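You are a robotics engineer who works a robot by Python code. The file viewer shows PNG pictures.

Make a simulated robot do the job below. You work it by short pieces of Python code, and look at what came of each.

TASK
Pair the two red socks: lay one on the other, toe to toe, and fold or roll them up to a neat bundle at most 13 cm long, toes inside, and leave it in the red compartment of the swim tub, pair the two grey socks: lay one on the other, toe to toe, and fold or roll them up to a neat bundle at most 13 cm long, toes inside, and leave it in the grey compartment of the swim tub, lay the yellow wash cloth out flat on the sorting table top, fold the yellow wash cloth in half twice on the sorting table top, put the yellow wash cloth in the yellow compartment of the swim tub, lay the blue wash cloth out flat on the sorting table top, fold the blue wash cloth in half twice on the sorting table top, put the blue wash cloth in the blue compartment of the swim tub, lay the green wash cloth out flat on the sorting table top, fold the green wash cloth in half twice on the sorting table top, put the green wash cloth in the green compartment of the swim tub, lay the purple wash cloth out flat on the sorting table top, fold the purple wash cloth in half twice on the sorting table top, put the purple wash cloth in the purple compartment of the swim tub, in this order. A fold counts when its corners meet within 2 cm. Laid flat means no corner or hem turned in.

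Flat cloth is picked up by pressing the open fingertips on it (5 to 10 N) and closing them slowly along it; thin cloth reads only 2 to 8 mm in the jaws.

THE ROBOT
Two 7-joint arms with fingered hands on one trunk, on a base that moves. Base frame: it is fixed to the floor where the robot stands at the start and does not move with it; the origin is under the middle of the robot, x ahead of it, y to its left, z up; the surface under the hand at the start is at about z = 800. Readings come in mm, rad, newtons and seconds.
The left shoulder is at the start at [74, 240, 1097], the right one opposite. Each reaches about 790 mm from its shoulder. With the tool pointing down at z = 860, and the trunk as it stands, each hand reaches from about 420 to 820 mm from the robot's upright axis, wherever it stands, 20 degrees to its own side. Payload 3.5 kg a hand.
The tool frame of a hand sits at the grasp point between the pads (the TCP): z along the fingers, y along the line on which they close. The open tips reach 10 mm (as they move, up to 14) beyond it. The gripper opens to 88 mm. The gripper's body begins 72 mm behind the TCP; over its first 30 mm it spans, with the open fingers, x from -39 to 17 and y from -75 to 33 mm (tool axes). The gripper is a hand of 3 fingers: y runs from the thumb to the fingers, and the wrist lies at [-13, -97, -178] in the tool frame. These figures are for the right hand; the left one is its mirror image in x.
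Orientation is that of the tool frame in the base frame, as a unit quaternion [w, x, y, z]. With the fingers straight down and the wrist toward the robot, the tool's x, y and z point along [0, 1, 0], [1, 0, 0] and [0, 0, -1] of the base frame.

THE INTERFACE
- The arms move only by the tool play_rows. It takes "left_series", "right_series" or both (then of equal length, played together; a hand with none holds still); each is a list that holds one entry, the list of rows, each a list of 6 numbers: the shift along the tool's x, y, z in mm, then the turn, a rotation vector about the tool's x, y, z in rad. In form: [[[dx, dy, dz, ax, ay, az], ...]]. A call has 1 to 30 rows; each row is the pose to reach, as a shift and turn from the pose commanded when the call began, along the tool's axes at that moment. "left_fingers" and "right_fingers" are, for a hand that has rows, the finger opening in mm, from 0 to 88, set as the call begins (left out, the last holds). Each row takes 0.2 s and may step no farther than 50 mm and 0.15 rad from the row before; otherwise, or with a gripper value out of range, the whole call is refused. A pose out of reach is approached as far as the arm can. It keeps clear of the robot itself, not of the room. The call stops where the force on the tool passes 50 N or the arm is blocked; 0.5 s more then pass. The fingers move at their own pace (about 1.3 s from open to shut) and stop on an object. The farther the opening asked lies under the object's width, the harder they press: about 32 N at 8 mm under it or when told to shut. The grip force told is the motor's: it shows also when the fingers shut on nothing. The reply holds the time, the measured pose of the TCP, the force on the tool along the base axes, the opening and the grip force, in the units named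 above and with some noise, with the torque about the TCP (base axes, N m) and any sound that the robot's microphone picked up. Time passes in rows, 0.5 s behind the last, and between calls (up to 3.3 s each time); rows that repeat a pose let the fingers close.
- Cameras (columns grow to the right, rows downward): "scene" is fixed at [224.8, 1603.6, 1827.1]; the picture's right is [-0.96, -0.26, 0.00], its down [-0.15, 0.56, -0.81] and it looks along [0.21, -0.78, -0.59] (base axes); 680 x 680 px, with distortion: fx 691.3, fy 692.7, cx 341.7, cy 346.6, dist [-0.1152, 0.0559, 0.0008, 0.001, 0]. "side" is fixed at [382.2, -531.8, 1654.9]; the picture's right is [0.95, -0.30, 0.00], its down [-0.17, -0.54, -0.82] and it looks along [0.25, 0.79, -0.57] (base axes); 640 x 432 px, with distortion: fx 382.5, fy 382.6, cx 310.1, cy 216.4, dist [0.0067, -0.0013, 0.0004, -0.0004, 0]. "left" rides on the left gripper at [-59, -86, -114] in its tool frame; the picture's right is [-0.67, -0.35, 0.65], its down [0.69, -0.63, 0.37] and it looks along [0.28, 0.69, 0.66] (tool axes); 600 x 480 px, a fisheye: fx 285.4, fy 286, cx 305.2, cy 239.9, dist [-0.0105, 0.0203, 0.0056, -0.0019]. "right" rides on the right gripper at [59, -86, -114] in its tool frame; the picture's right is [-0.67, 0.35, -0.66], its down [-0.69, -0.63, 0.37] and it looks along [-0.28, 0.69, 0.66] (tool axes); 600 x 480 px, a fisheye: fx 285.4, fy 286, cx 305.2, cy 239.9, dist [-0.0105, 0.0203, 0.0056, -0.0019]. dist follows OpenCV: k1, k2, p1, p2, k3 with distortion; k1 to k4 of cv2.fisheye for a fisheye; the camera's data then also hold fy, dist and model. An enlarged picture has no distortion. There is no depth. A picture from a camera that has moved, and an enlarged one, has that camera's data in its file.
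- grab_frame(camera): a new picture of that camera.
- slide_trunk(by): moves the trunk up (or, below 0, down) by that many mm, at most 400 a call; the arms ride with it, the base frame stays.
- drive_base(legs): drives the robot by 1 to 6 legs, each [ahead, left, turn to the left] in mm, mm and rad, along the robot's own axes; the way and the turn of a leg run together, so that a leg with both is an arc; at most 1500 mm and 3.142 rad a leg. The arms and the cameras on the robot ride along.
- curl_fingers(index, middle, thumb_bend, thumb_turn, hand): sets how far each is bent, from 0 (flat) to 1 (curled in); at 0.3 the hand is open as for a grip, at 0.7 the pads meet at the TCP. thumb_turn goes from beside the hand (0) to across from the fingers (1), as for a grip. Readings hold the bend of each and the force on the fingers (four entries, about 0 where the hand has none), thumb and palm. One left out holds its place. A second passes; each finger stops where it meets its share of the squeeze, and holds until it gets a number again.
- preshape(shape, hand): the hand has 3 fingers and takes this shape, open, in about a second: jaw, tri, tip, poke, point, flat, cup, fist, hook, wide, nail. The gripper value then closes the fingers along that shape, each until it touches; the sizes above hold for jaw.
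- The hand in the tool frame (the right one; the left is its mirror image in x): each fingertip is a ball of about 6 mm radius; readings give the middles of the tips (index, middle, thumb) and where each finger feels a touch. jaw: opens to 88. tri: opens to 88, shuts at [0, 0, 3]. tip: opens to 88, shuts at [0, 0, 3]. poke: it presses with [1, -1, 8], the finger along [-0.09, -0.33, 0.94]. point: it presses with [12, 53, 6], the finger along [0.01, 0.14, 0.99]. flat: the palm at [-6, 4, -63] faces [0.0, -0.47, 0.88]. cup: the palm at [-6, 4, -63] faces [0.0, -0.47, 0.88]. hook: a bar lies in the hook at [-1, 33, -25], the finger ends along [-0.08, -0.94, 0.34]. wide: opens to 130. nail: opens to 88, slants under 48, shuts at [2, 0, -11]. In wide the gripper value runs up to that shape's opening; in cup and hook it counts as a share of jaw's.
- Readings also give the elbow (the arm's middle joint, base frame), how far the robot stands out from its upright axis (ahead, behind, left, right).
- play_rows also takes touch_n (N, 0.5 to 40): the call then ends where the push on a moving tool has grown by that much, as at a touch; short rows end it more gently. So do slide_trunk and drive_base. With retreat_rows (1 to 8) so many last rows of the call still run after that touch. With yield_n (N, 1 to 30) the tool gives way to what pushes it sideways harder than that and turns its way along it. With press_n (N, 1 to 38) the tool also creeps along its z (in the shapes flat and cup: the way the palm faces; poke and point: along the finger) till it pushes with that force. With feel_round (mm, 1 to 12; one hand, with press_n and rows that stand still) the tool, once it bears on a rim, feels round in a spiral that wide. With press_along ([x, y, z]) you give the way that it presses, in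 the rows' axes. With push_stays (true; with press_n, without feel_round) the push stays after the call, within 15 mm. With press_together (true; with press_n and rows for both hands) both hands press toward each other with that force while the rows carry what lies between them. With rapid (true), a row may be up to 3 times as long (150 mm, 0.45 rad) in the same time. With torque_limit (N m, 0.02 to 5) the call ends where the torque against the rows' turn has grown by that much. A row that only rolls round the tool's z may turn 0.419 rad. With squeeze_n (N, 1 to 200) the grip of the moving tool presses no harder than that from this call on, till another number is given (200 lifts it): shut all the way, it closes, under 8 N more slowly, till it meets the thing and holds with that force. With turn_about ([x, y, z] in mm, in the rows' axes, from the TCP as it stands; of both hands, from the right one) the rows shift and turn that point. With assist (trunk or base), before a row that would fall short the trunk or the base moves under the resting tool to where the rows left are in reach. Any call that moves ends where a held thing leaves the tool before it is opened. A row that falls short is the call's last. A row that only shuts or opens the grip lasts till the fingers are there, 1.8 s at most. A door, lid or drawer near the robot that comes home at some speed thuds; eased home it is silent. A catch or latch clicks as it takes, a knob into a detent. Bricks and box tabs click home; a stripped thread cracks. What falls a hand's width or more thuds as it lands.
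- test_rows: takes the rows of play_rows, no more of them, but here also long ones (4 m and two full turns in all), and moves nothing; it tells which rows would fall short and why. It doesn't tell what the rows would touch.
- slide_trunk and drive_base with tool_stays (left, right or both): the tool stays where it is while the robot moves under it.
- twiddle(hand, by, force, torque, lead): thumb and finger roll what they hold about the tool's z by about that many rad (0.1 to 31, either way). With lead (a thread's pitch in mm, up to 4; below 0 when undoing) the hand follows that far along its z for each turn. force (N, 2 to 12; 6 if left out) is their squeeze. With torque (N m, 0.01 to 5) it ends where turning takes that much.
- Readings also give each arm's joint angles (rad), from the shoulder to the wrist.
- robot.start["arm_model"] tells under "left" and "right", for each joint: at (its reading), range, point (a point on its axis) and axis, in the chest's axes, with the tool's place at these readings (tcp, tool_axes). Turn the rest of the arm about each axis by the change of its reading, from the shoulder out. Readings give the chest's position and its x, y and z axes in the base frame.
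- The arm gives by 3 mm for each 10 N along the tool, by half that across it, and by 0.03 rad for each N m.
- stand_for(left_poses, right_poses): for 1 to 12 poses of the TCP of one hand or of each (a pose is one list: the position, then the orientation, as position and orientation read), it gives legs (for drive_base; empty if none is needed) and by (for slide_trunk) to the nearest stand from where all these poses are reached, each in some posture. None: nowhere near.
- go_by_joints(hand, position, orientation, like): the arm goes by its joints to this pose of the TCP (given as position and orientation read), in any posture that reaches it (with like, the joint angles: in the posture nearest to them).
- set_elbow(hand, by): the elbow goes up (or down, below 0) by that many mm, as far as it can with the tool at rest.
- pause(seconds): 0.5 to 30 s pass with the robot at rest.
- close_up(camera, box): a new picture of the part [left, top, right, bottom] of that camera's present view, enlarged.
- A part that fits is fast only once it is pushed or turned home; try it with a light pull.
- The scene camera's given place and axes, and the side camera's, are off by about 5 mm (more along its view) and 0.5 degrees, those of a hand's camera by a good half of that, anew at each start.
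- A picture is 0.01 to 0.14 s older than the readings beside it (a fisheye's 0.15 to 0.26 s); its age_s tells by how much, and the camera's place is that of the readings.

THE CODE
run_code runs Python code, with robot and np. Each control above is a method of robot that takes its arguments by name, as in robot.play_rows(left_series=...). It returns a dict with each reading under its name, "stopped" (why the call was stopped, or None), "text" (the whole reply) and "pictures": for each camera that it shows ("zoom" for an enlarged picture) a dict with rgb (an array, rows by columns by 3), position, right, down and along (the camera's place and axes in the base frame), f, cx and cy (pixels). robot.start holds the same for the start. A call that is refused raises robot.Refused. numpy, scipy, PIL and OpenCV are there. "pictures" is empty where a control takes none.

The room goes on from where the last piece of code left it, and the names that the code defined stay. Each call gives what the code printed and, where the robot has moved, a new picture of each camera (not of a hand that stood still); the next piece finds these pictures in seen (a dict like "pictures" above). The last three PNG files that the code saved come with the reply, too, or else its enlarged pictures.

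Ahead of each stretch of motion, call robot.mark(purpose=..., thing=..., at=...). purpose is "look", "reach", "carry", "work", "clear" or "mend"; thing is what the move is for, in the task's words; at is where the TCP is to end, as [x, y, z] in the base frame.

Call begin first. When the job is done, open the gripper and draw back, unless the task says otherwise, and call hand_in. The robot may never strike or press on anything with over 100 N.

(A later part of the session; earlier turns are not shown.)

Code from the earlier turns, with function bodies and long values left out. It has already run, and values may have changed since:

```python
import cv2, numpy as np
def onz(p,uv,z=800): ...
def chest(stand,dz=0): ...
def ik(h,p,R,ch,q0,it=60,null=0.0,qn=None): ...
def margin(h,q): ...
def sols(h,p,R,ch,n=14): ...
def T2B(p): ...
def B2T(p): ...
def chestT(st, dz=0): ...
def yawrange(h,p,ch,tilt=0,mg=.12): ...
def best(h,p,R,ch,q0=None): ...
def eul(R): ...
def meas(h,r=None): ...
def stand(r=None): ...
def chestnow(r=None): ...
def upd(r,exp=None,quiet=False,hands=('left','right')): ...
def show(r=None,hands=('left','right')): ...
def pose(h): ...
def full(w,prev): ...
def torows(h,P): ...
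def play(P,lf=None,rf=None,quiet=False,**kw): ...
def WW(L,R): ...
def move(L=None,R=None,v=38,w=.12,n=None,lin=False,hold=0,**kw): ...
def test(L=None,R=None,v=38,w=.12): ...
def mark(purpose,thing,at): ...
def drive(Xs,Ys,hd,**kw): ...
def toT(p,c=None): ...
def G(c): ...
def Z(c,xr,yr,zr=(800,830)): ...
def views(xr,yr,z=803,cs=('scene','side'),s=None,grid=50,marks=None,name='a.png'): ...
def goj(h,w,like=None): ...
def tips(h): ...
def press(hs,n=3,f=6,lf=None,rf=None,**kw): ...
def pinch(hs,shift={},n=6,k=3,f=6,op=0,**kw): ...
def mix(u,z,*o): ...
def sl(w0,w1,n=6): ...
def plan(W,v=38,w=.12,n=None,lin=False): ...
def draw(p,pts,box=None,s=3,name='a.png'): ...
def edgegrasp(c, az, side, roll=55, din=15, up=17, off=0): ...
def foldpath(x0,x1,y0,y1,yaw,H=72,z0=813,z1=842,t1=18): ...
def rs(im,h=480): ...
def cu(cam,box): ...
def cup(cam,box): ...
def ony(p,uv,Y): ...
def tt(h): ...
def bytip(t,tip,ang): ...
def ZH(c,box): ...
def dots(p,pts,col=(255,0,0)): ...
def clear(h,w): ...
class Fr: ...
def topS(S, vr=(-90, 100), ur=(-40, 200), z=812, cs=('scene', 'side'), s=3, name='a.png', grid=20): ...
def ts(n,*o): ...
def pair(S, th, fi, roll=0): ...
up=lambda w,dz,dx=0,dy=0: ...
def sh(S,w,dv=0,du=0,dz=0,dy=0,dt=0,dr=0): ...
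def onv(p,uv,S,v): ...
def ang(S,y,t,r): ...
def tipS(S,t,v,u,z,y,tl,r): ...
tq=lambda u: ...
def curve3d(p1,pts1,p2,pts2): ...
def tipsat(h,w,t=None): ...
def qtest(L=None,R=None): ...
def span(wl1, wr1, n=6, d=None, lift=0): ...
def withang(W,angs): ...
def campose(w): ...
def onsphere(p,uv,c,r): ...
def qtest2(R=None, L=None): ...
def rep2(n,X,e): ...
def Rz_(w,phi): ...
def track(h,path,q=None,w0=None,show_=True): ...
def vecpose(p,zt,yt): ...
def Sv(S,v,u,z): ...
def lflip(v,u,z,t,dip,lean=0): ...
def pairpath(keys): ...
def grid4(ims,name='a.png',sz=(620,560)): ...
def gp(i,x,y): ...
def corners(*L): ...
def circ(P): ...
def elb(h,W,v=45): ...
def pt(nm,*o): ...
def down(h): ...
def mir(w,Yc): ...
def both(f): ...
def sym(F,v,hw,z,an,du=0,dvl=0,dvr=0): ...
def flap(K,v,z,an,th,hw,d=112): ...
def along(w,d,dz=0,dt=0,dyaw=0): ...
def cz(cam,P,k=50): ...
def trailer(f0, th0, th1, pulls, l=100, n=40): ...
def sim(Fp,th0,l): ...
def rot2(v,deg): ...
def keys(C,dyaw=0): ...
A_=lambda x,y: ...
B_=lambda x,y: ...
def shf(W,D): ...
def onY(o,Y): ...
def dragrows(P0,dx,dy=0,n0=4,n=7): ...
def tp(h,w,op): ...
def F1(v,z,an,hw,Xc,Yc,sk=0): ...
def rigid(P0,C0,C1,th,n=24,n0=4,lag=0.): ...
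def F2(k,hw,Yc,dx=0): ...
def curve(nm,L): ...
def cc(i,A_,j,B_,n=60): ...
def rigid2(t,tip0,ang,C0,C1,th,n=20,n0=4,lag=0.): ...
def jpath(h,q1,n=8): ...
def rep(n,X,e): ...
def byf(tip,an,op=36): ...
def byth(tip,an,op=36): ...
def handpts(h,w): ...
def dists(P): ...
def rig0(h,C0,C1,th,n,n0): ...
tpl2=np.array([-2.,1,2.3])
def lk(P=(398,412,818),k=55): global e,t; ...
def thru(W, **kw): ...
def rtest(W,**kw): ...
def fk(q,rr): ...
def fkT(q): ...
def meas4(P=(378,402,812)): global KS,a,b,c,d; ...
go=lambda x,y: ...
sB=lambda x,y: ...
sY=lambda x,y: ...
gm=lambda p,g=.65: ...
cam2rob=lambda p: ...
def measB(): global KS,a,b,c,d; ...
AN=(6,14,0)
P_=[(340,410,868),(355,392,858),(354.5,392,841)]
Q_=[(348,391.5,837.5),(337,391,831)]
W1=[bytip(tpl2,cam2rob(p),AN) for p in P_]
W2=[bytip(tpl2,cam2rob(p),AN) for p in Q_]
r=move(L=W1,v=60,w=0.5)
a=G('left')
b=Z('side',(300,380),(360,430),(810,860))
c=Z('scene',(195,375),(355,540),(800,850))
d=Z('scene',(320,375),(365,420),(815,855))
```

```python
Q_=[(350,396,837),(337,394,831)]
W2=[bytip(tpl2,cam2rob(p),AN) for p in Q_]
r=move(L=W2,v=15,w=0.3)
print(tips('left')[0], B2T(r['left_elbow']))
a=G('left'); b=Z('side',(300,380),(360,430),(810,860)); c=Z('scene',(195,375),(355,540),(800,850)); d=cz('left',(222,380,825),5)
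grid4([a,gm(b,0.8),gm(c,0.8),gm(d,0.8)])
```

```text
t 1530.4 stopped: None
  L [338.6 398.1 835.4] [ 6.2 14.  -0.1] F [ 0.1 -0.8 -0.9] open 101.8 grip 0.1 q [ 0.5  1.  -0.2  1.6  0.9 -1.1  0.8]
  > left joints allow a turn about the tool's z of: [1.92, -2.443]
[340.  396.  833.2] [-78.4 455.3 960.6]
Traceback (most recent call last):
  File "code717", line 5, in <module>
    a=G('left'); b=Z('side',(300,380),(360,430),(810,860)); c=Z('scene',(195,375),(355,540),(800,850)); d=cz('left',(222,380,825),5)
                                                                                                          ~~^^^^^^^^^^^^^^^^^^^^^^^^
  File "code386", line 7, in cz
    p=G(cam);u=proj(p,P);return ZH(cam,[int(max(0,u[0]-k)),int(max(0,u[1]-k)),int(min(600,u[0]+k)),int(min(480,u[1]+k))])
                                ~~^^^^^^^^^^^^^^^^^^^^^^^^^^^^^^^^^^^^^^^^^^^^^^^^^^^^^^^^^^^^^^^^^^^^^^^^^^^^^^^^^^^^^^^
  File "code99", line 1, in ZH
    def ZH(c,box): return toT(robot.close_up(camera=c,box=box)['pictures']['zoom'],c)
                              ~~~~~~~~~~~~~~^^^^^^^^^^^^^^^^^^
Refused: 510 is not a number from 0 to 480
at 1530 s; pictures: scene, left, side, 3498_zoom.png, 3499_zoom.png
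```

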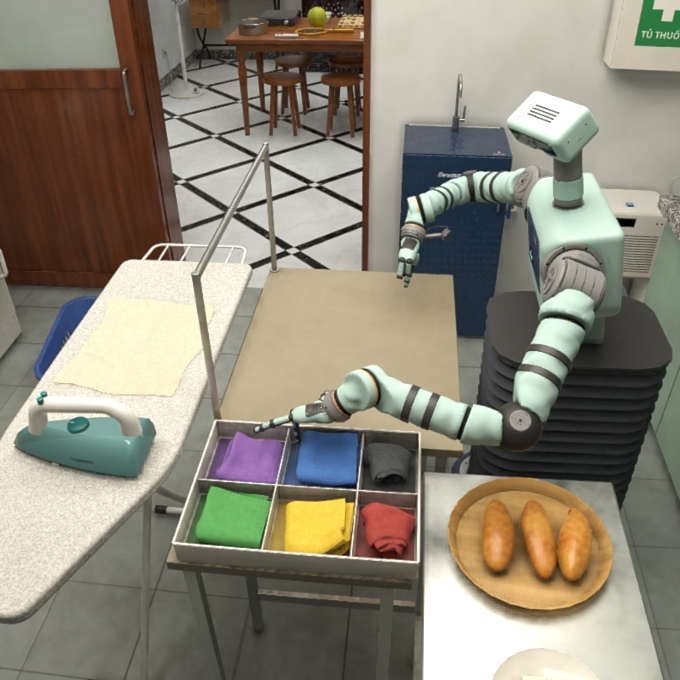

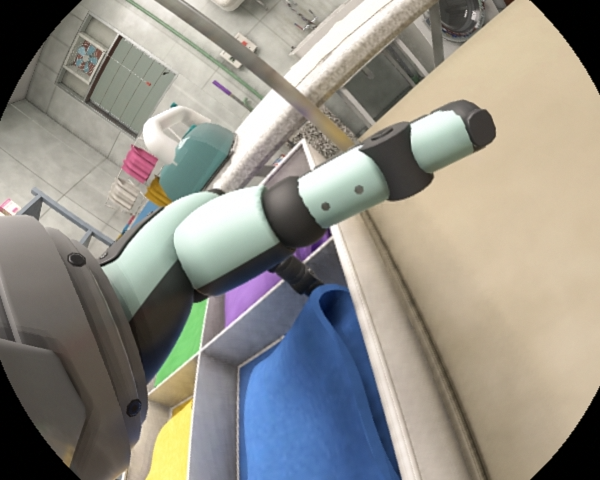

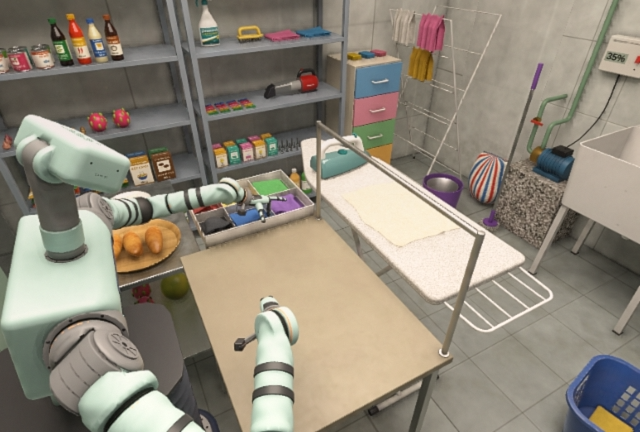

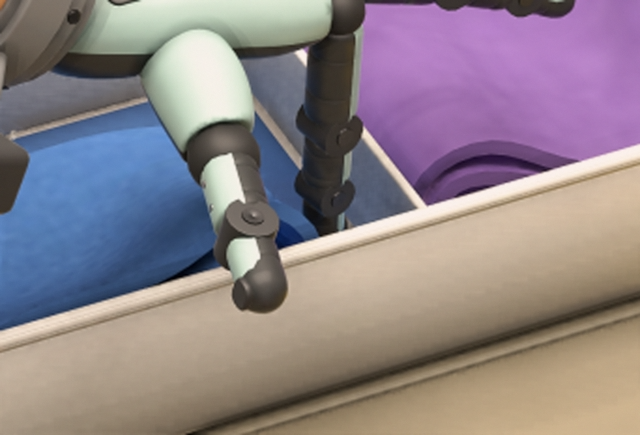

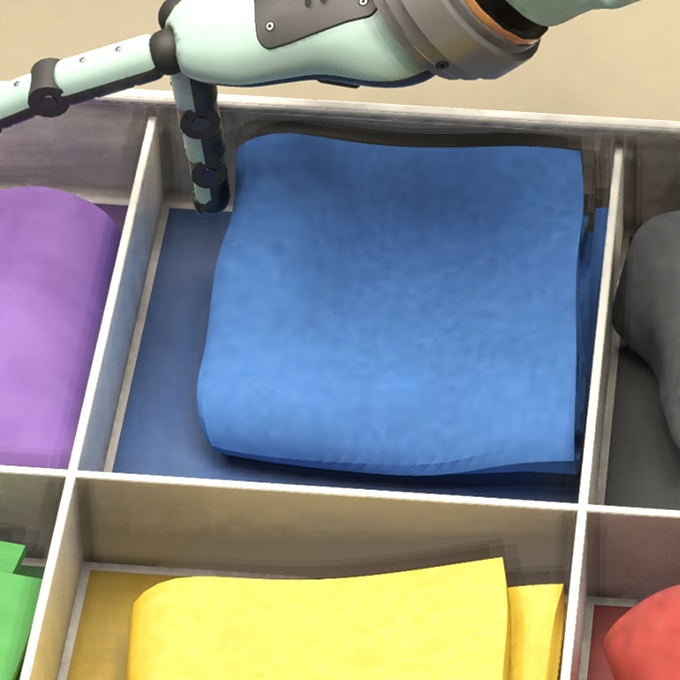

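```python
a=ZH('left',[260,270,470,480]); b=ZH('left',[290,270,380,360]); c=Z('scene',(205,250),(362,405),(803,845)); d=Z('side',(205,260),(365,420),(810,850))
grid4([gm(a,0.7),gm(b,0.7),gm(c,0.7),gm(d,0.7)])
```

```text
k 0.933 (600, 600, 3)
k 0.933 (600, 600, 3)
k 0.824 (680, 680, 3)
k 0.969 (435, 640, 3)
at 1530 s; pictures: a.png
```

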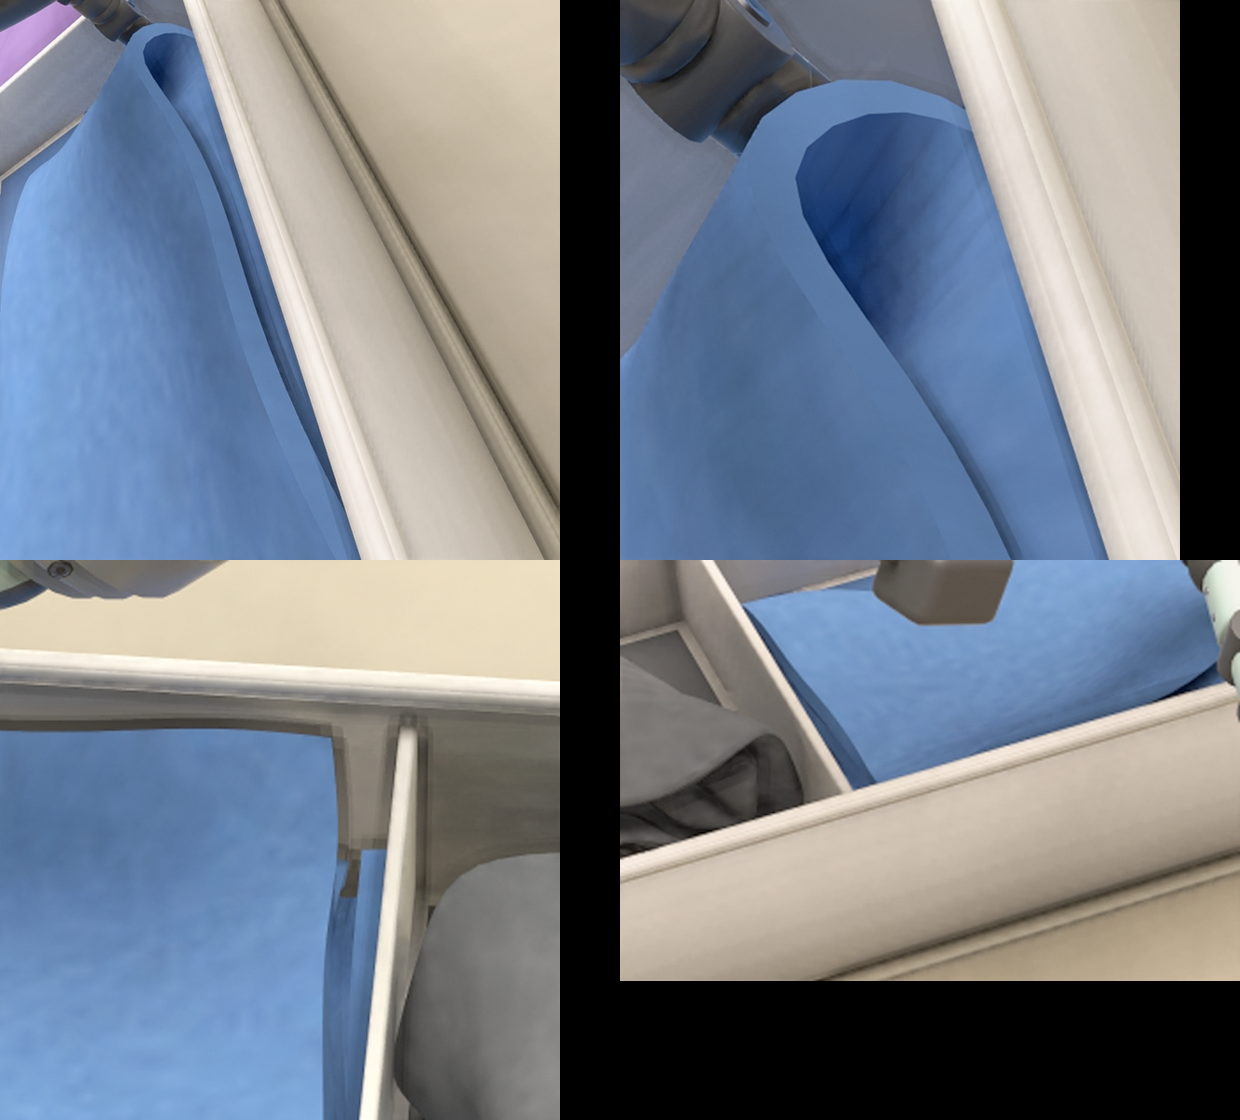

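```python
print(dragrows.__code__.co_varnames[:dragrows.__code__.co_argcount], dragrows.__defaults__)
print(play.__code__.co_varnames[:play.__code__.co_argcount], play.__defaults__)
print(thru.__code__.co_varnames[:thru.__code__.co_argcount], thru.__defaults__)
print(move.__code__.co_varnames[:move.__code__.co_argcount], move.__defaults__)
AN2=(3,7,0)
Wb=[bytip(tpl2,cam2rob((347,396,838)),AN),bytip(tpl2,cam2rob((345,399,860)),AN),bytip(tpl2,cam2rob((262,420,856)),AN2),bytip(tpl2,cam2rob((246,422,838)),AN2)]
Wc=[bytip(tpl2,cam2rob((246,422,825)),AN2),bytip(tpl2,cam2rob((236,417,825)),AN2)]
print(rtest(Wb+Wc))
print(np.round(dragrows(Wc[0],-9,-5,3,5),2))
```

```text
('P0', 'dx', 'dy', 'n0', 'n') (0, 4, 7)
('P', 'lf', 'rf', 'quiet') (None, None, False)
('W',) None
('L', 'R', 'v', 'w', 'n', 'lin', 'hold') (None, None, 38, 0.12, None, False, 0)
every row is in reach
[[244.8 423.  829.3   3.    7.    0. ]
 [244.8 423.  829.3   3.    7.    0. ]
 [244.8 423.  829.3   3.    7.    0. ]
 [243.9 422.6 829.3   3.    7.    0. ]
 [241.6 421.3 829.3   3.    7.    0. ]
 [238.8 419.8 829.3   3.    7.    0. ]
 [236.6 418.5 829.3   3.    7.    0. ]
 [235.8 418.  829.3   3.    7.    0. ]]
at 1530 s; pictures: scene, side
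```

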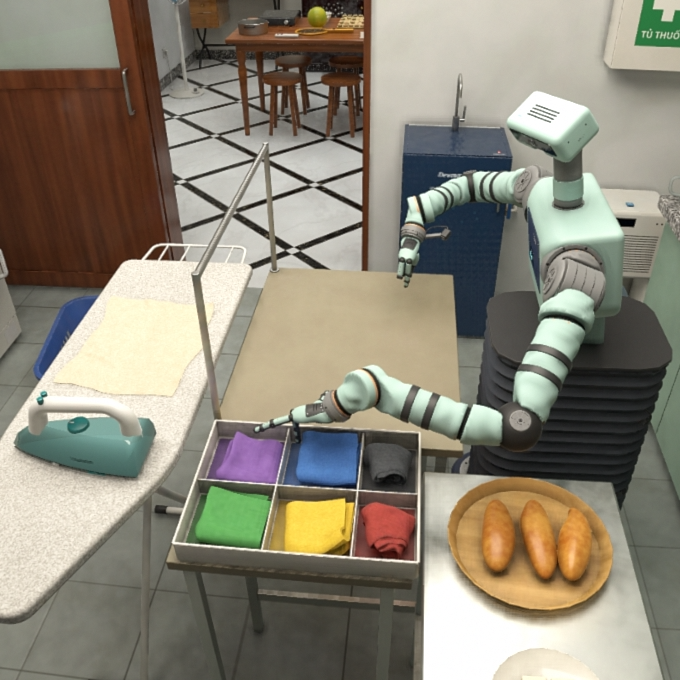

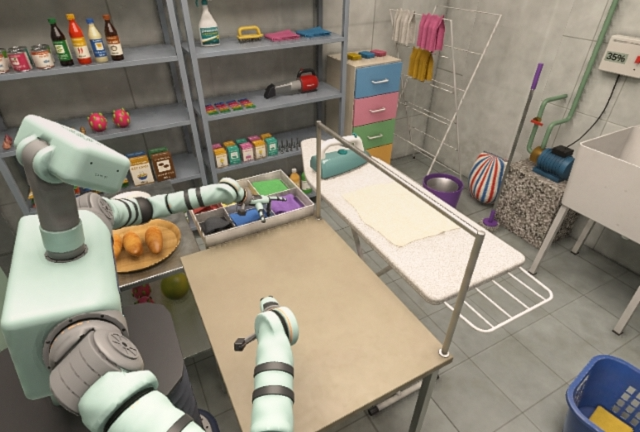

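```python
Wb[-1]=bytip(tpl2,cam2rob((246,422,843)),AN2)
mark('mend','blue wash cloth',Wb[-1][:3])
r=thru(Wb,v=45,w=0.4)
print(pose('left'),tips('left')[0])
a=G('left'); b=cz('left',(222,382,825),45); c=Z('scene',(195,375),(355,540),(800,850)); d=Z('scene',(205,250),(362,405),(803,845))
grid4([a,gm(b,0.7),gm(c,0.8),gm(d,0.7)])
```

```text
t 1532.1 stopped: stopped in row 5 (left hand): the held thing left the tool; the commanded pose is now the measured one
  L [248.4 420.7 847.7] [ 3.2  7.3 -0. ] F [-0.2  0.   0.7] open 101.8 grip 0.0 q [ 0.2  1.2 -0.   1.8  1.1 -1.1  0.8]
  > left joints allow a turn about the tool's z of: [4.538, -2.793] | stopped in row 5 (left hand): the held thing left the tool; the commanded pose is now the measured one
t 1532.7 stopped: None
  L [243.7 423.6 846.7] [ 3.2  7.3 -0. ] F [-0.  -0.6  0.2] open 101.8 grip 0.0 q [ 0.2  1.2 -0.   1.9  1.1 -1.1  0.8]
  > left joints allow a turn about the tool's z of: [4.538, -2.967]
[244.7 423.  847.3   3.    7.   -0. ] [244.7 421.5 844.4]
k 1.033 (480, 600, 3)
k 0.933 (600, 600, 3)
k 0.824 (680, 680, 3)
k 0.824 (680, 680, 3)
at 1533 s; pictures: scene, left, side, a.png
```

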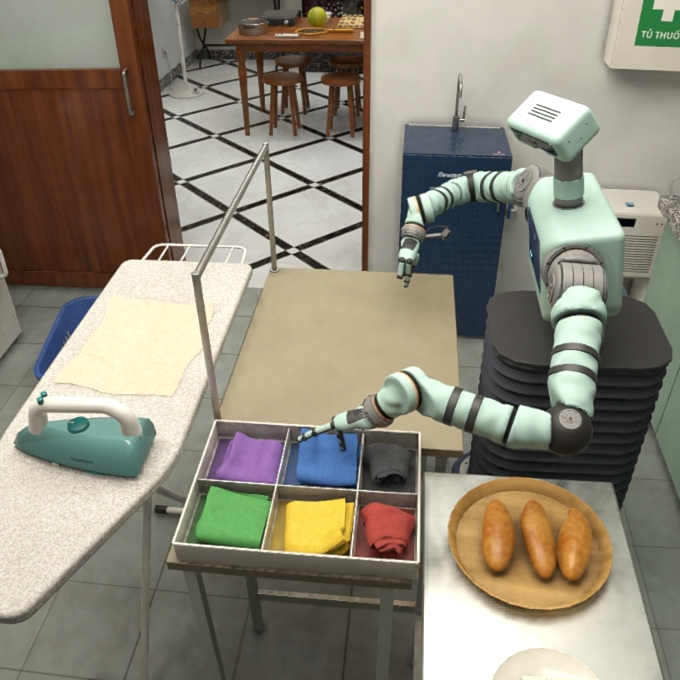

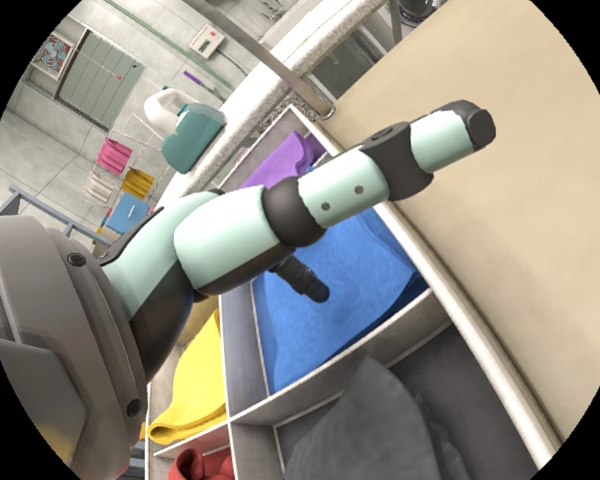

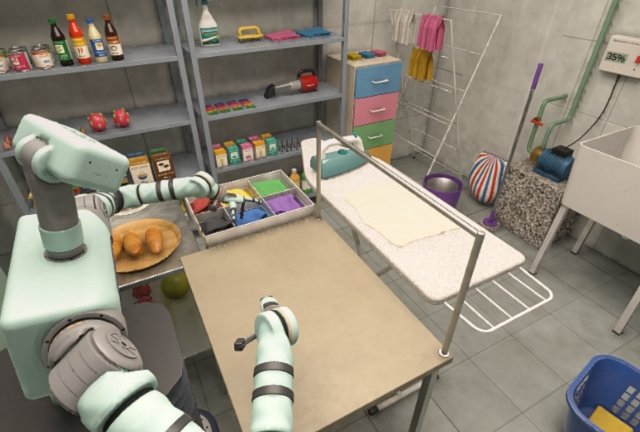

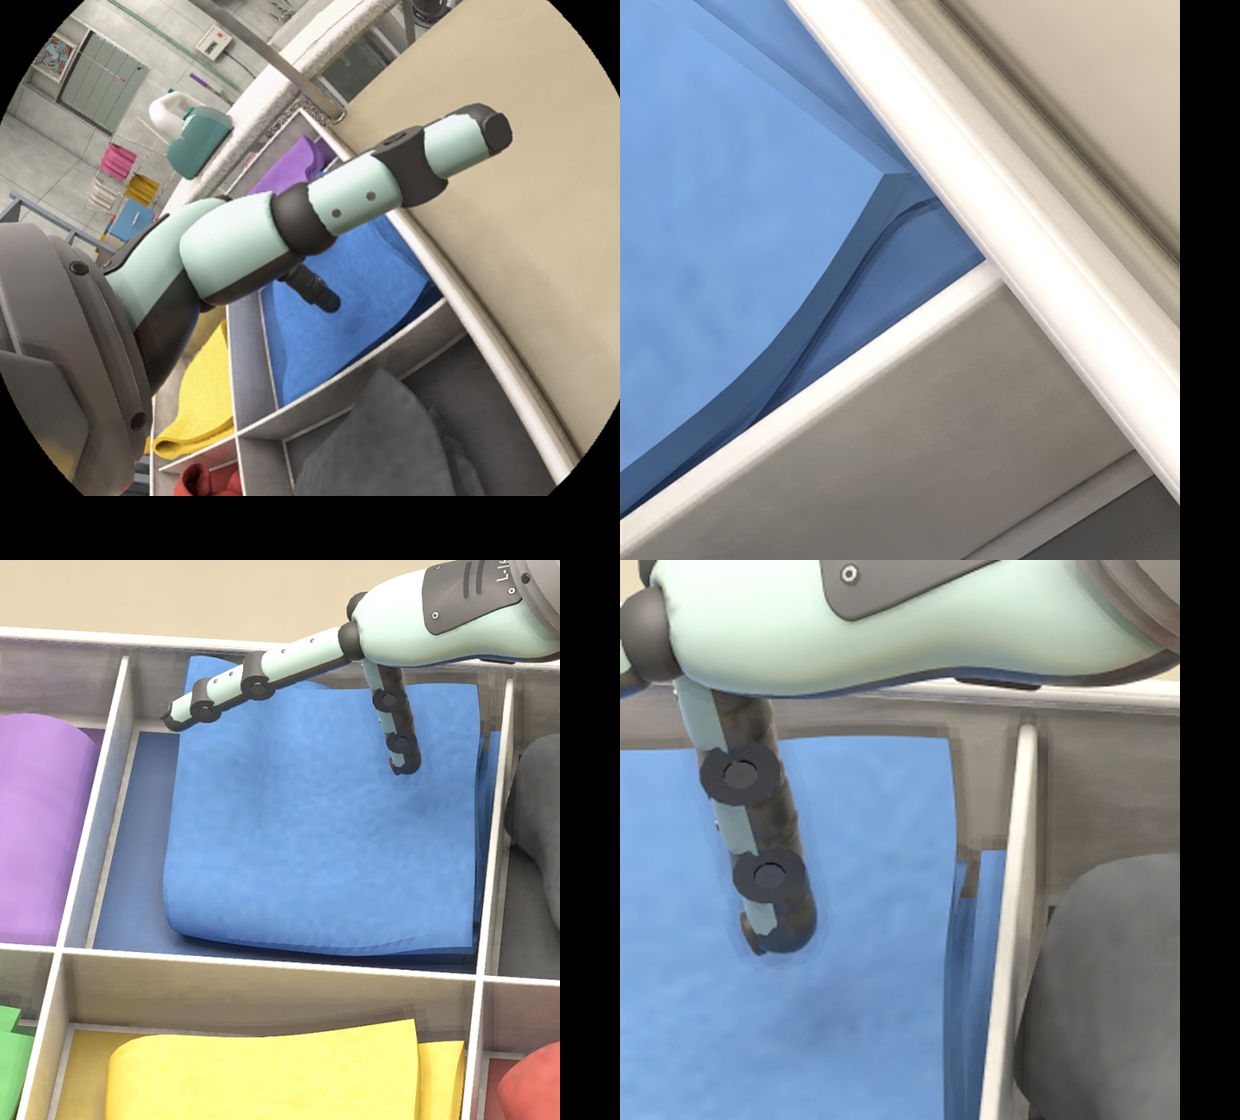

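```python
a=Z('side',(260,370),(360,470),(810,860)); b=ZH('left',[280,130,450,300]); c=Z('scene',(195,375),(355,540),(800,850)); d=Z('scene',(280,365),(362,430),(815,860))
grid4([gm(a,0.8),gm(b,0.7),gm(c,0.8),gm(d,0.7)])
```

```text
k 0.969 (435, 640, 3)
k 0.933 (600, 600, 3)
k 0.824 (680, 680, 3)
k 0.824 (680, 680, 3)
at 1533 s; pictures: a.png
```

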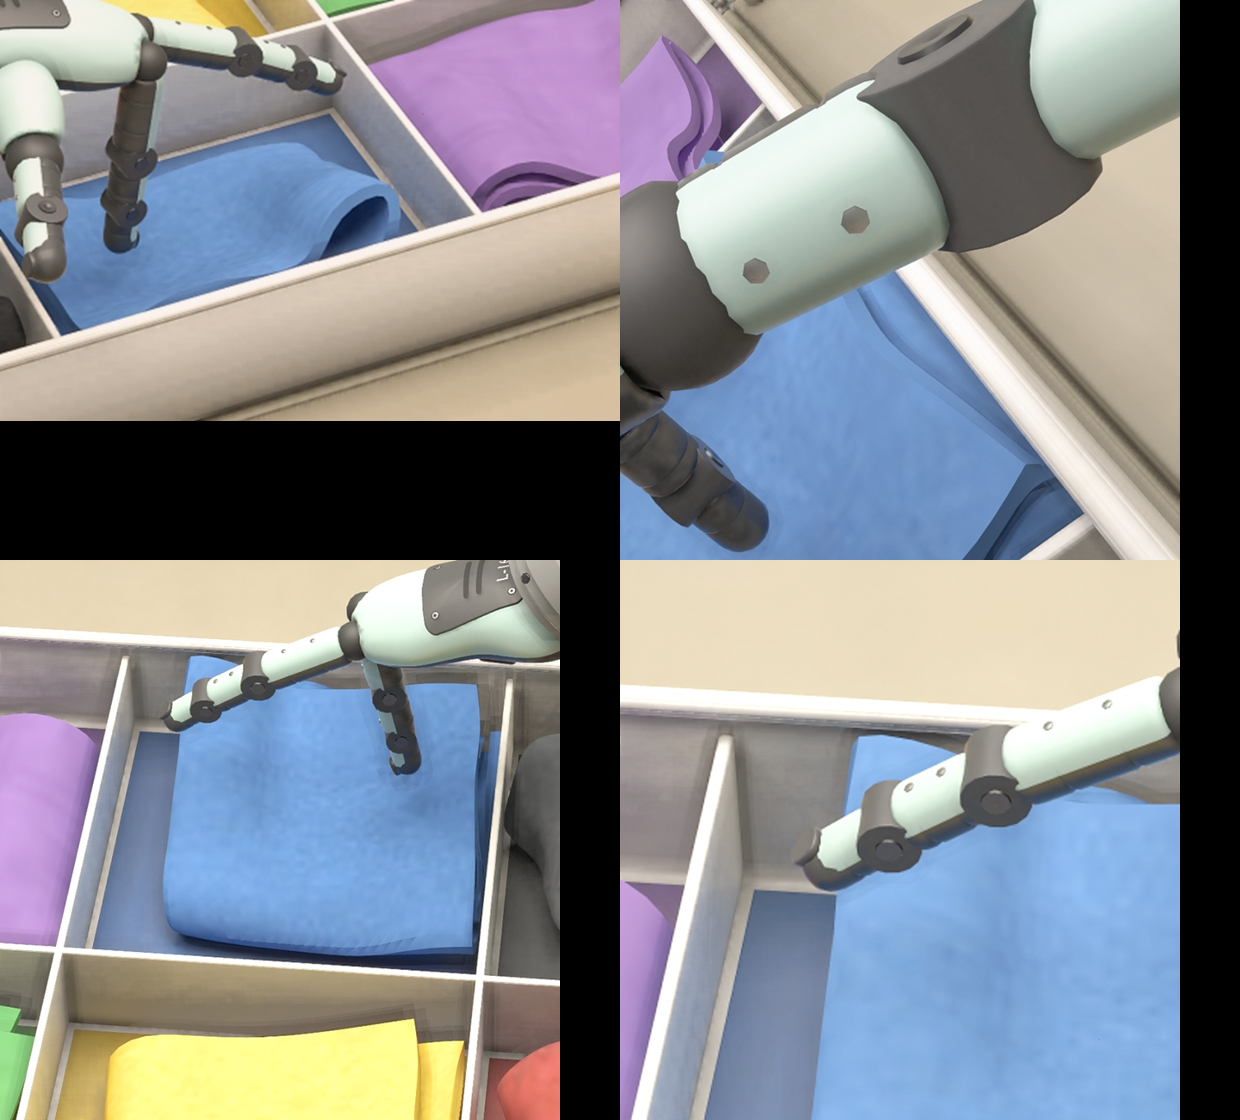

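```python
P0=bytip(tpl2,cam2rob((247,422,825)),AN2)
mark('mend','blue wash cloth',(P0[0]-10,P0[1]-5,P0[2]))
r=move(L=[P0],v=12,w=0.3)
r=play({'left':dragrows(P0,-10,-5,3,6)},press_n=3,press_along=down('left'))
print(pose('left'),tips('left')[0], B2T(r['left_elbow']))
a=G('left'); b=cz('left',(222,382,825),45); c=Z('scene',(195,375),(355,540),(800,850)); d=Z('scene',(205,250),(362,405),(803,845))
grid4([a,gm(b,0.7),gm(c,0.8),gm(d,0.7)])
```

```text
t 1534.0 stopped: None
  L [246.  422.  829.6] [ 3.2  7.3 -0. ] F [ 0.4  1.1 -0.1] open 101.5 grip 0.1 q [ 0.2  1.1 -0.1  1.8  1.1 -1.1  0.8]
  > left joints allow a turn about the tool's z of: [4.538, -2.793]
t 1536.0 stopped: None
  L [235.8 417.7 827. ] [ 3.2  7.3 -0. ] F [1.9 0.7 2.1] open 103.4 grip 0.1 q [ 0.2  1.1 -0.   1.9  1.1 -1.1  0.8]
  > left joints allow a turn about the tool's z of: [4.538, -2.967]
[235.5 417.6 826.4   3.    7.   -0. ] [238.2 415.3 824.3] [-165.4  487.7  986.6]
k 1.033 (480, 600, 3)
k 0.933 (600, 600, 3)
k 0.824 (680, 680, 3)
k 0.824 (680, 680, 3)
at 1536 s; pictures: scene, left, side, a.png
```

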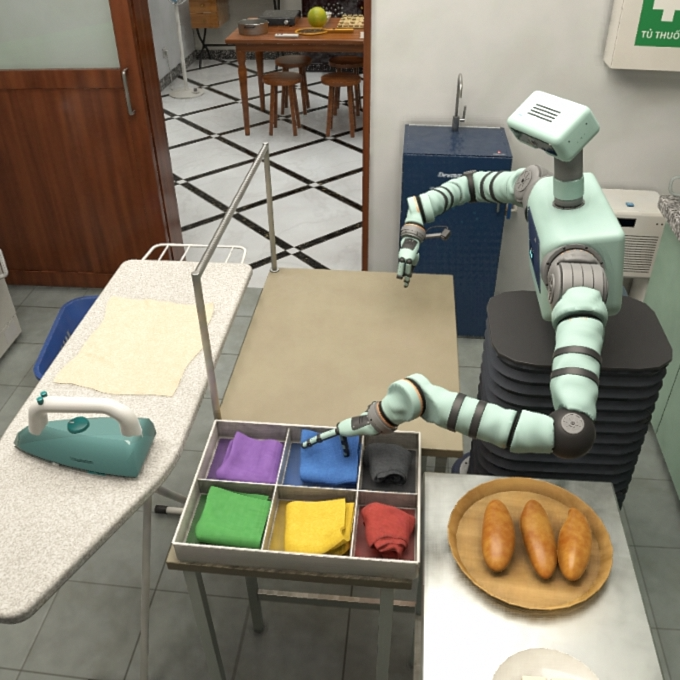

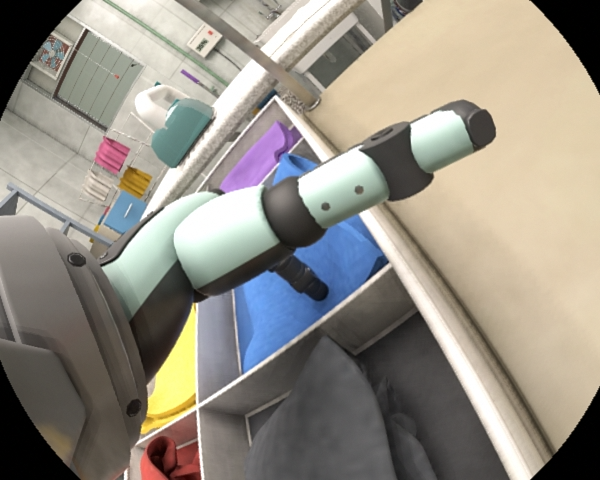

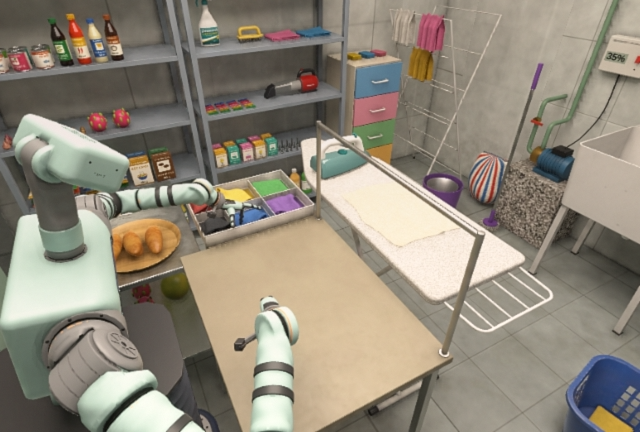

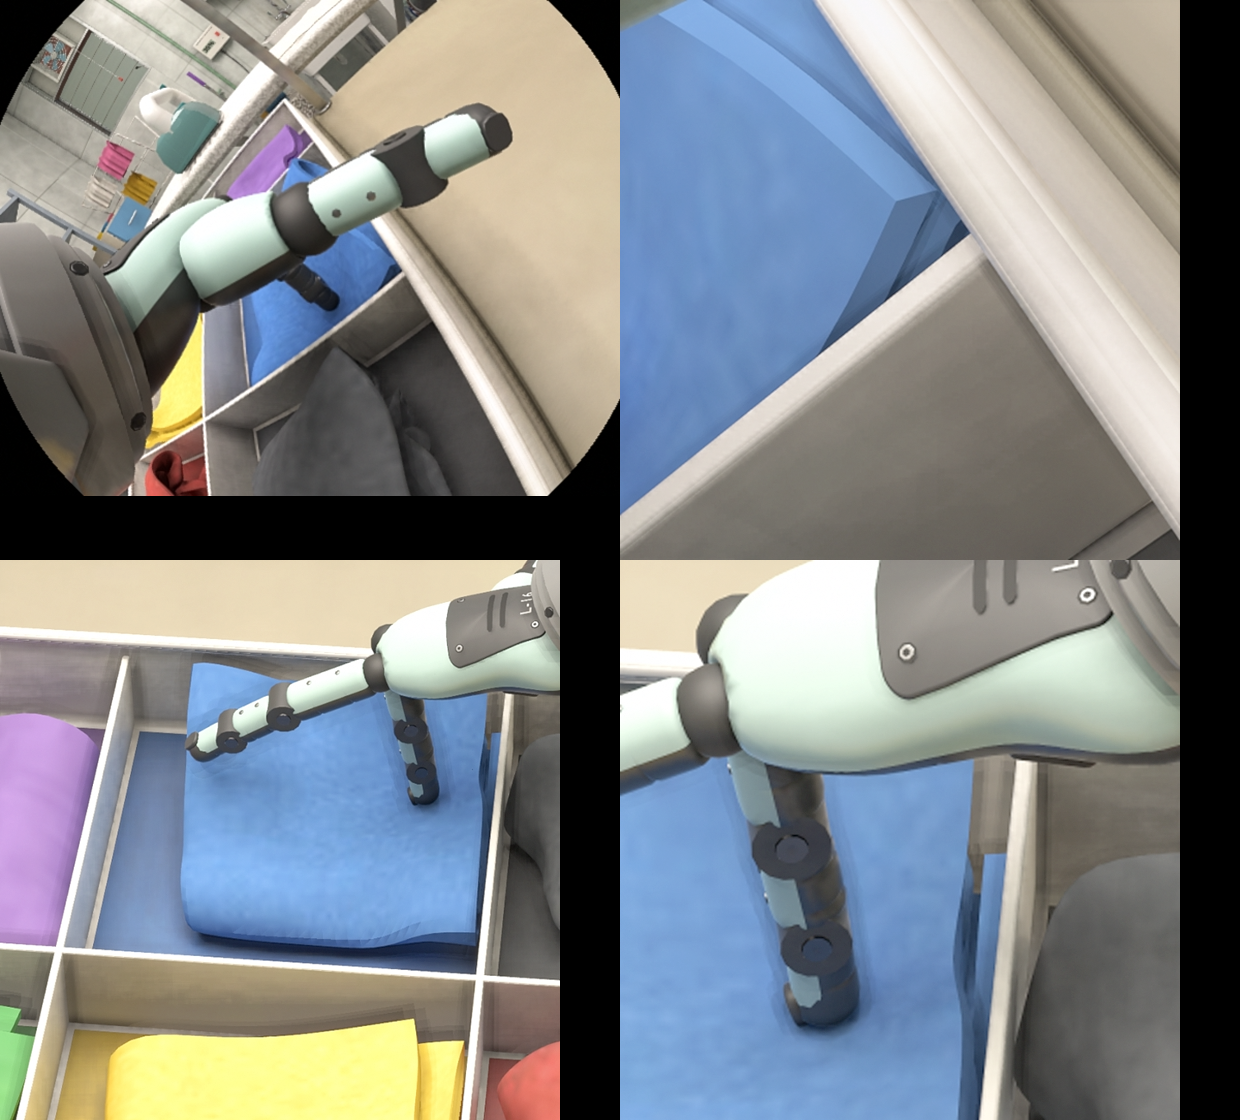

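```python
c0=pose('left')
Wv=bytip(tpl2,(292,462,895),(10,-2,0))
mark('clear','blue wash cloth',Wv[:3])
u1=np.array(c0,float); u1[2]+=8; u1[0]+=1
u2=np.array(c0,float); u2[2]+=32; u2[0]+=3
r=thru([u1],v=10,w=0.3)
r=thru([u2,Wv],v=45,w=0.4)
print(pose('left'),tips('left')[0], B2T(r['left_elbow']))
measB()
```

```text
t 1537.1 stopped: None
  L [235.4 416.8 833.4] [ 3.2  7.3 -0. ] F [0.8 0.4 0.7] open 102.0 grip 0.0 q [ 0.2  1.1 -0.   1.9  1.1 -1.1  0.8]
  > left joints allow a turn about the tool's z of: [4.538, -2.967]
t 1538.0 stopped: stopped in row 3 (left hand): the held thing left the tool; the commanded pose is now the measured one
  L [238.  418.8 852.8] [2.9 7.4 0.1] F [-0.5 -0.4  0.4] open 101.9 grip 0.1 q [ 0.2  1.2 -0.   1.9  1.1 -1.1  0.8]
  > left joints allow a turn about the tool's z of: [4.538, -1.571] | stopped in row 3 (left hand): the held thing left the tool; the commanded pose is now the measured one
t 1539.2 stopped: None
  L [291.4 465.  895.9] [10.3 -2.3 -0.3] F [ 0.4 -1.   0.7] open 101.9 grip 0.0 q [ 0.6  1.2 -0.2  1.5  1.4 -1.4  0.8]
  > left joints allow a turn about the tool's z of: [1.571, -1.571]
[291.4 465.  895.9  10.   -2.    0. ] [290.9 463.1 895.1] [ -87.9  490.5 1037.4]
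k 1.033 (480, 600, 3)
k 0.933 (600, 600, 3)
k 0.824 (680, 680, 3)
k 0.824 (680, 680, 3)
at 1539 s; pictures: scene, left, side, a.png
```

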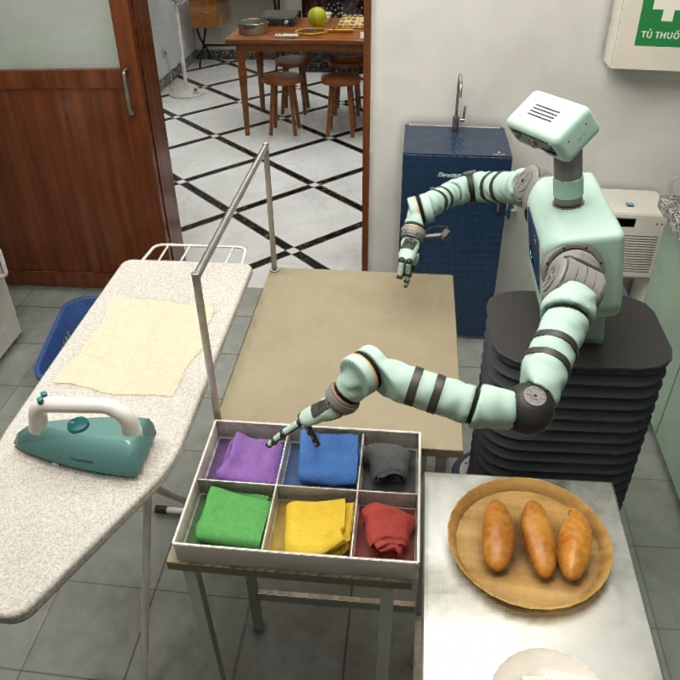

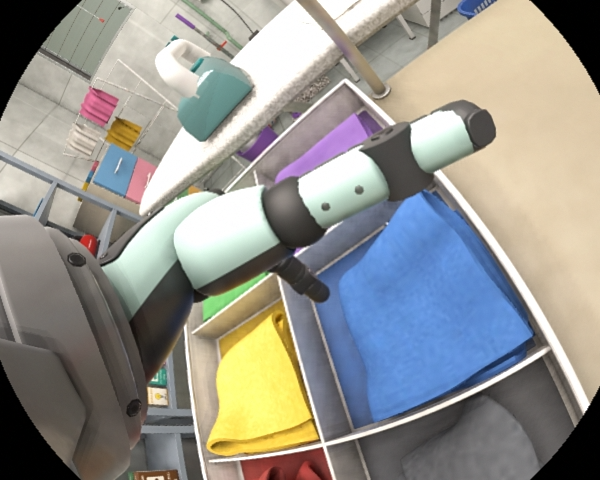

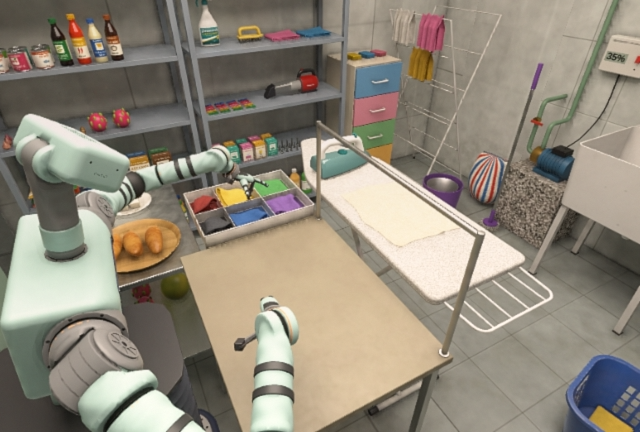

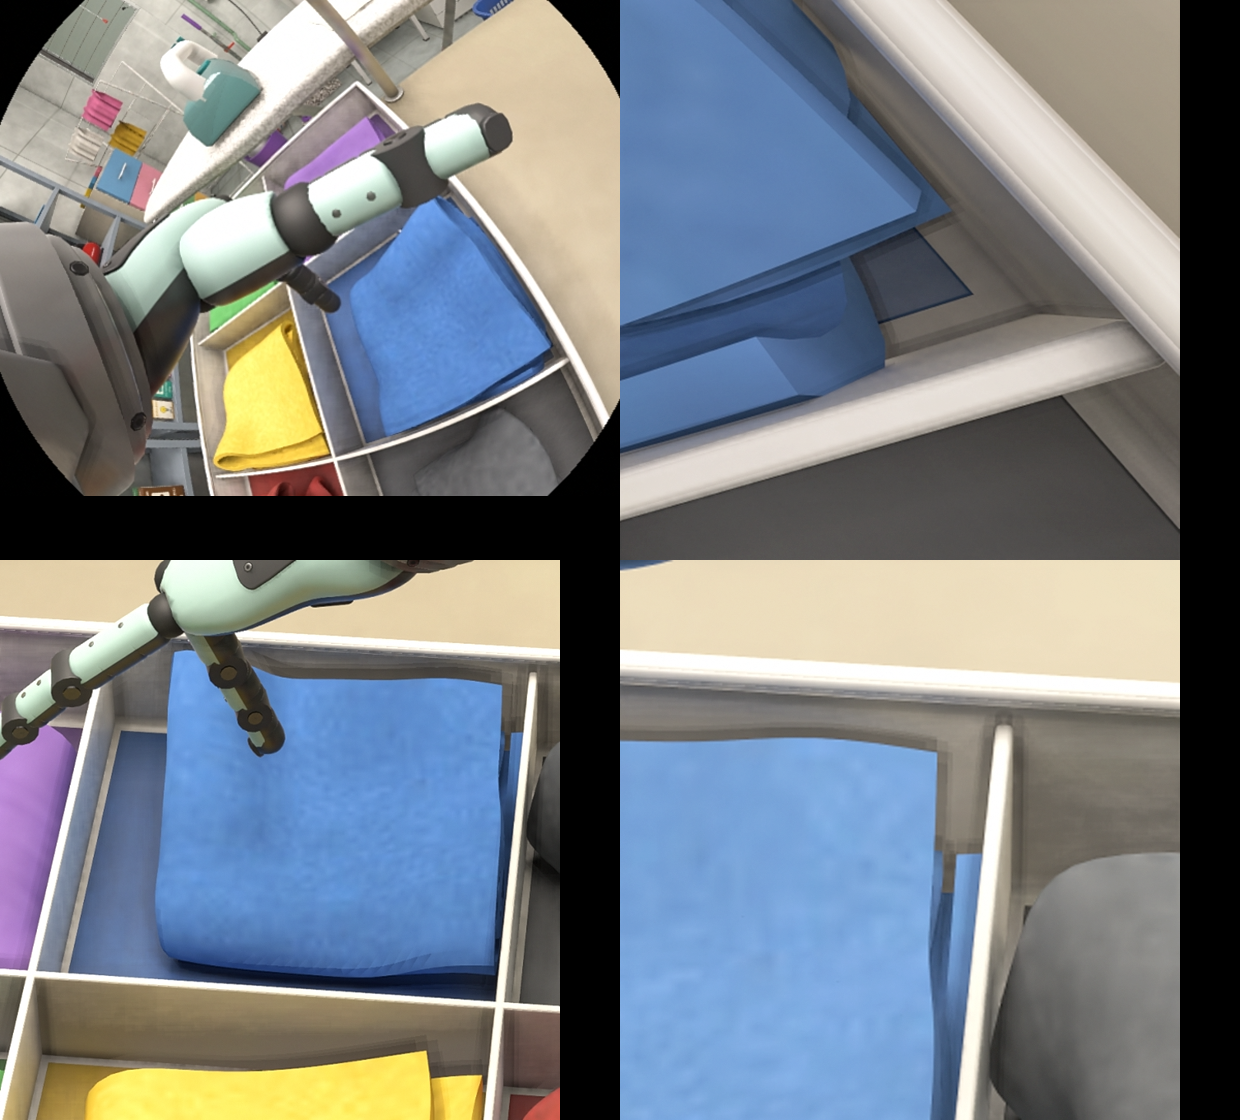

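```python
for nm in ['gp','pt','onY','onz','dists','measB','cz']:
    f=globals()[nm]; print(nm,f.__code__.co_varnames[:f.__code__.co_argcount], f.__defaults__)
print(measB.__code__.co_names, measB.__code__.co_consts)
pa=cz('left',(228,378,818),22); pb=cz('left',(270,378,825),70); pc=Z('scene',(208,238),(365,400),(803,842)); pd=Z('side',(200,370),(360,470),(810,860))
grid4([gm(pa,0.65),gm(pb,0.7),gm(pc,0.7),gm(pd,0.8)])
```

```text
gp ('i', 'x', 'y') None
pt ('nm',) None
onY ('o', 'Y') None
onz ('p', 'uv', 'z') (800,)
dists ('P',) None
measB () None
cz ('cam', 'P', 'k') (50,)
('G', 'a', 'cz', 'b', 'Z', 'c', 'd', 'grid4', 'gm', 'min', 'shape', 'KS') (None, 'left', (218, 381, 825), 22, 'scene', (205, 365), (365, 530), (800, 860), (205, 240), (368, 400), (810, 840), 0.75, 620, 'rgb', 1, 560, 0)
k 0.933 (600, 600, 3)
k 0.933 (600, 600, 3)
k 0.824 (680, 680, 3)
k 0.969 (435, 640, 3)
at 1539 s; pictures: a.png
```

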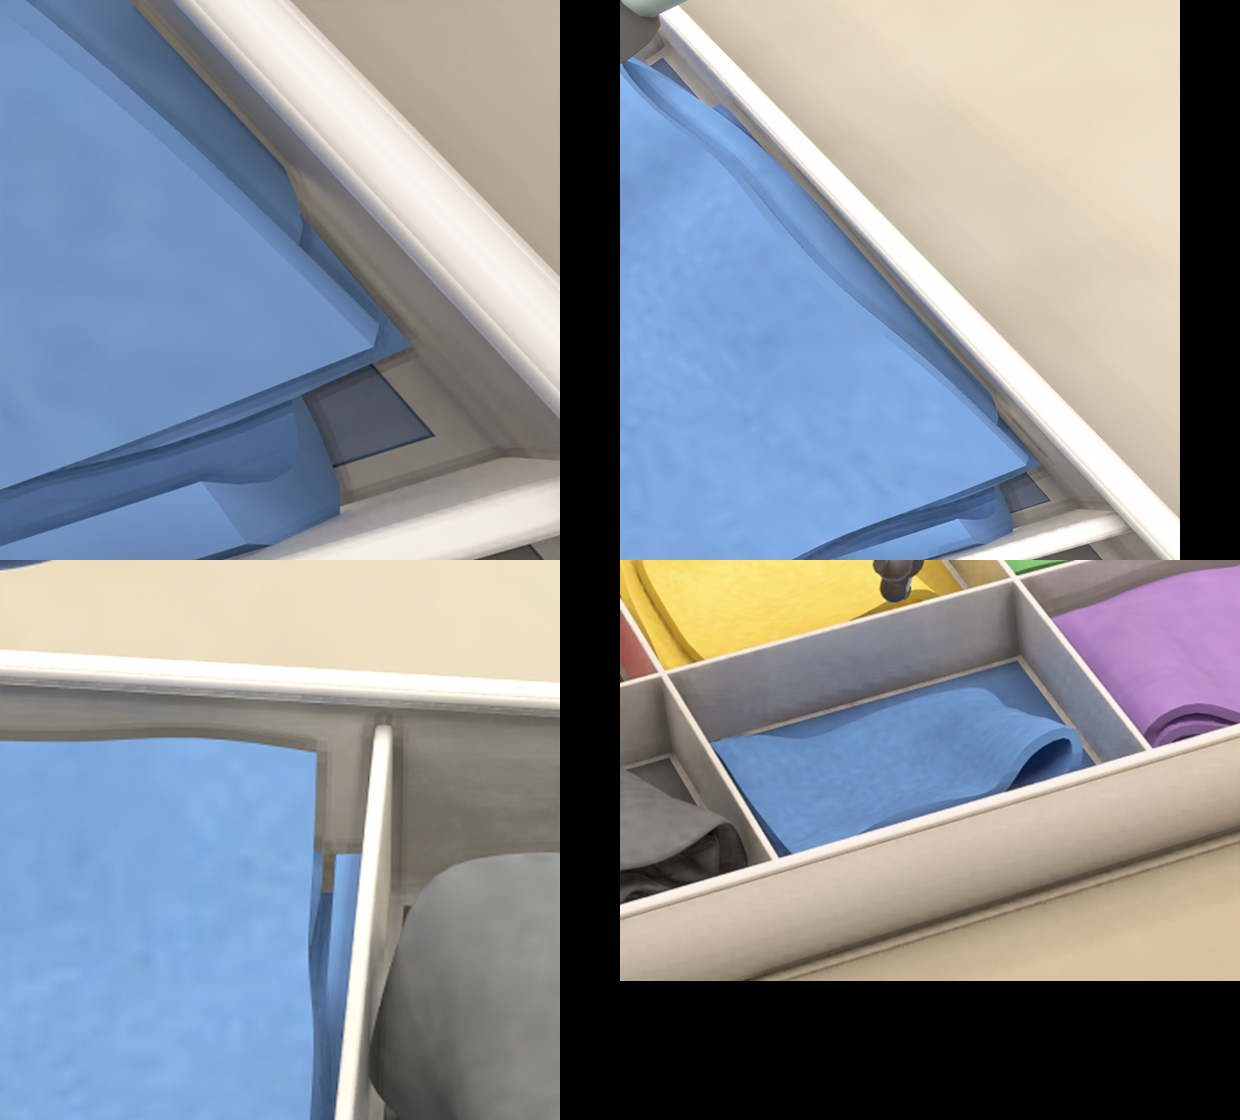

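```python
k=560/600
def ray_at(p,uv,Y=None,z=None):
    if z is not None: return onz(p,uv,z)
    return onY((p,uv),Y)
print('cam',np.round(pa['position'],1))
for nm,uv in [('L2 wall',(285,165)),('L2 tip',(303,222)),('L2 under',(300,245)),('B3',(412,346)),('L3 right',(315,232)),('B1',(376,337)),('B4',(224,513)),('floorcorner',(500,452)),('mark',(434,435))]:
    u=(uv[0]/k,uv[1]/k)
    print(nm,[np.round(onz(pa,u,z),1)[:2].tolist() for z in (803,812,820,828,836)])
k2=560/680
pt('B1',(pa,(376/k,337/k)),(pc,(317/k2,(755-560)/k2)))
pt('B4',(pa,(224/k,513/k)),(pc,(349/k2,(854-560)/k2)))
pt('B3',(pa,(412/k,346/k)),(pc,(323/k2,(853-560)/k2)))
```

```text
cam [ 220.6  393.4 1014.3]
L2 wall [[234.9, 370.0], [234.3, 371.0], [233.8, 371.8], [233.2, 372.7], [232.7, 373.6]]
L2 tip [[230.5, 371.9], [230.0, 372.8], [229.7, 373.6], [229.3, 374.5], [228.9, 375.3]]
L2 under [[229.0, 373.3], [228.6, 374.2], [228.3, 374.9], [228.0, 375.7], [227.6, 376.4]]
B3 [[219.7, 371.9], [219.7, 372.8], [219.8, 373.7], [219.8, 374.5], [219.8, 375.3]]
L3 right [[229.5, 371.7], [229.1, 372.6], [228.8, 373.5], [228.4, 374.3], [228.1, 375.1]]
B1 [[221.0, 373.6], [221.0, 374.4], [221.0, 375.1], [221.0, 375.9], [221.0, 376.7]]
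B4 [[212.7, 391.5], [213.0, 391.6], [213.3, 391.7], [213.6, 391.8], [213.9, 391.8]]
floorcorner [[211.3, 372.2], [211.7, 373.1], [212.1, 373.9], [212.4, 374.7], [212.8, 375.5]]
mark [[213.6, 375.1], [213.9, 375.9], [214.2, 376.6], [214.4, 377.3], [214.7, 378.0]]
B1 [220. 377. 839.] [1.2, 1.2]
B4 [213. 392. 831.] [0.9, 0.9]
B3 [219. 373. 812.] [1.1, 1.1]
at 1539 s; pictures: none, as the robot has not moved
```

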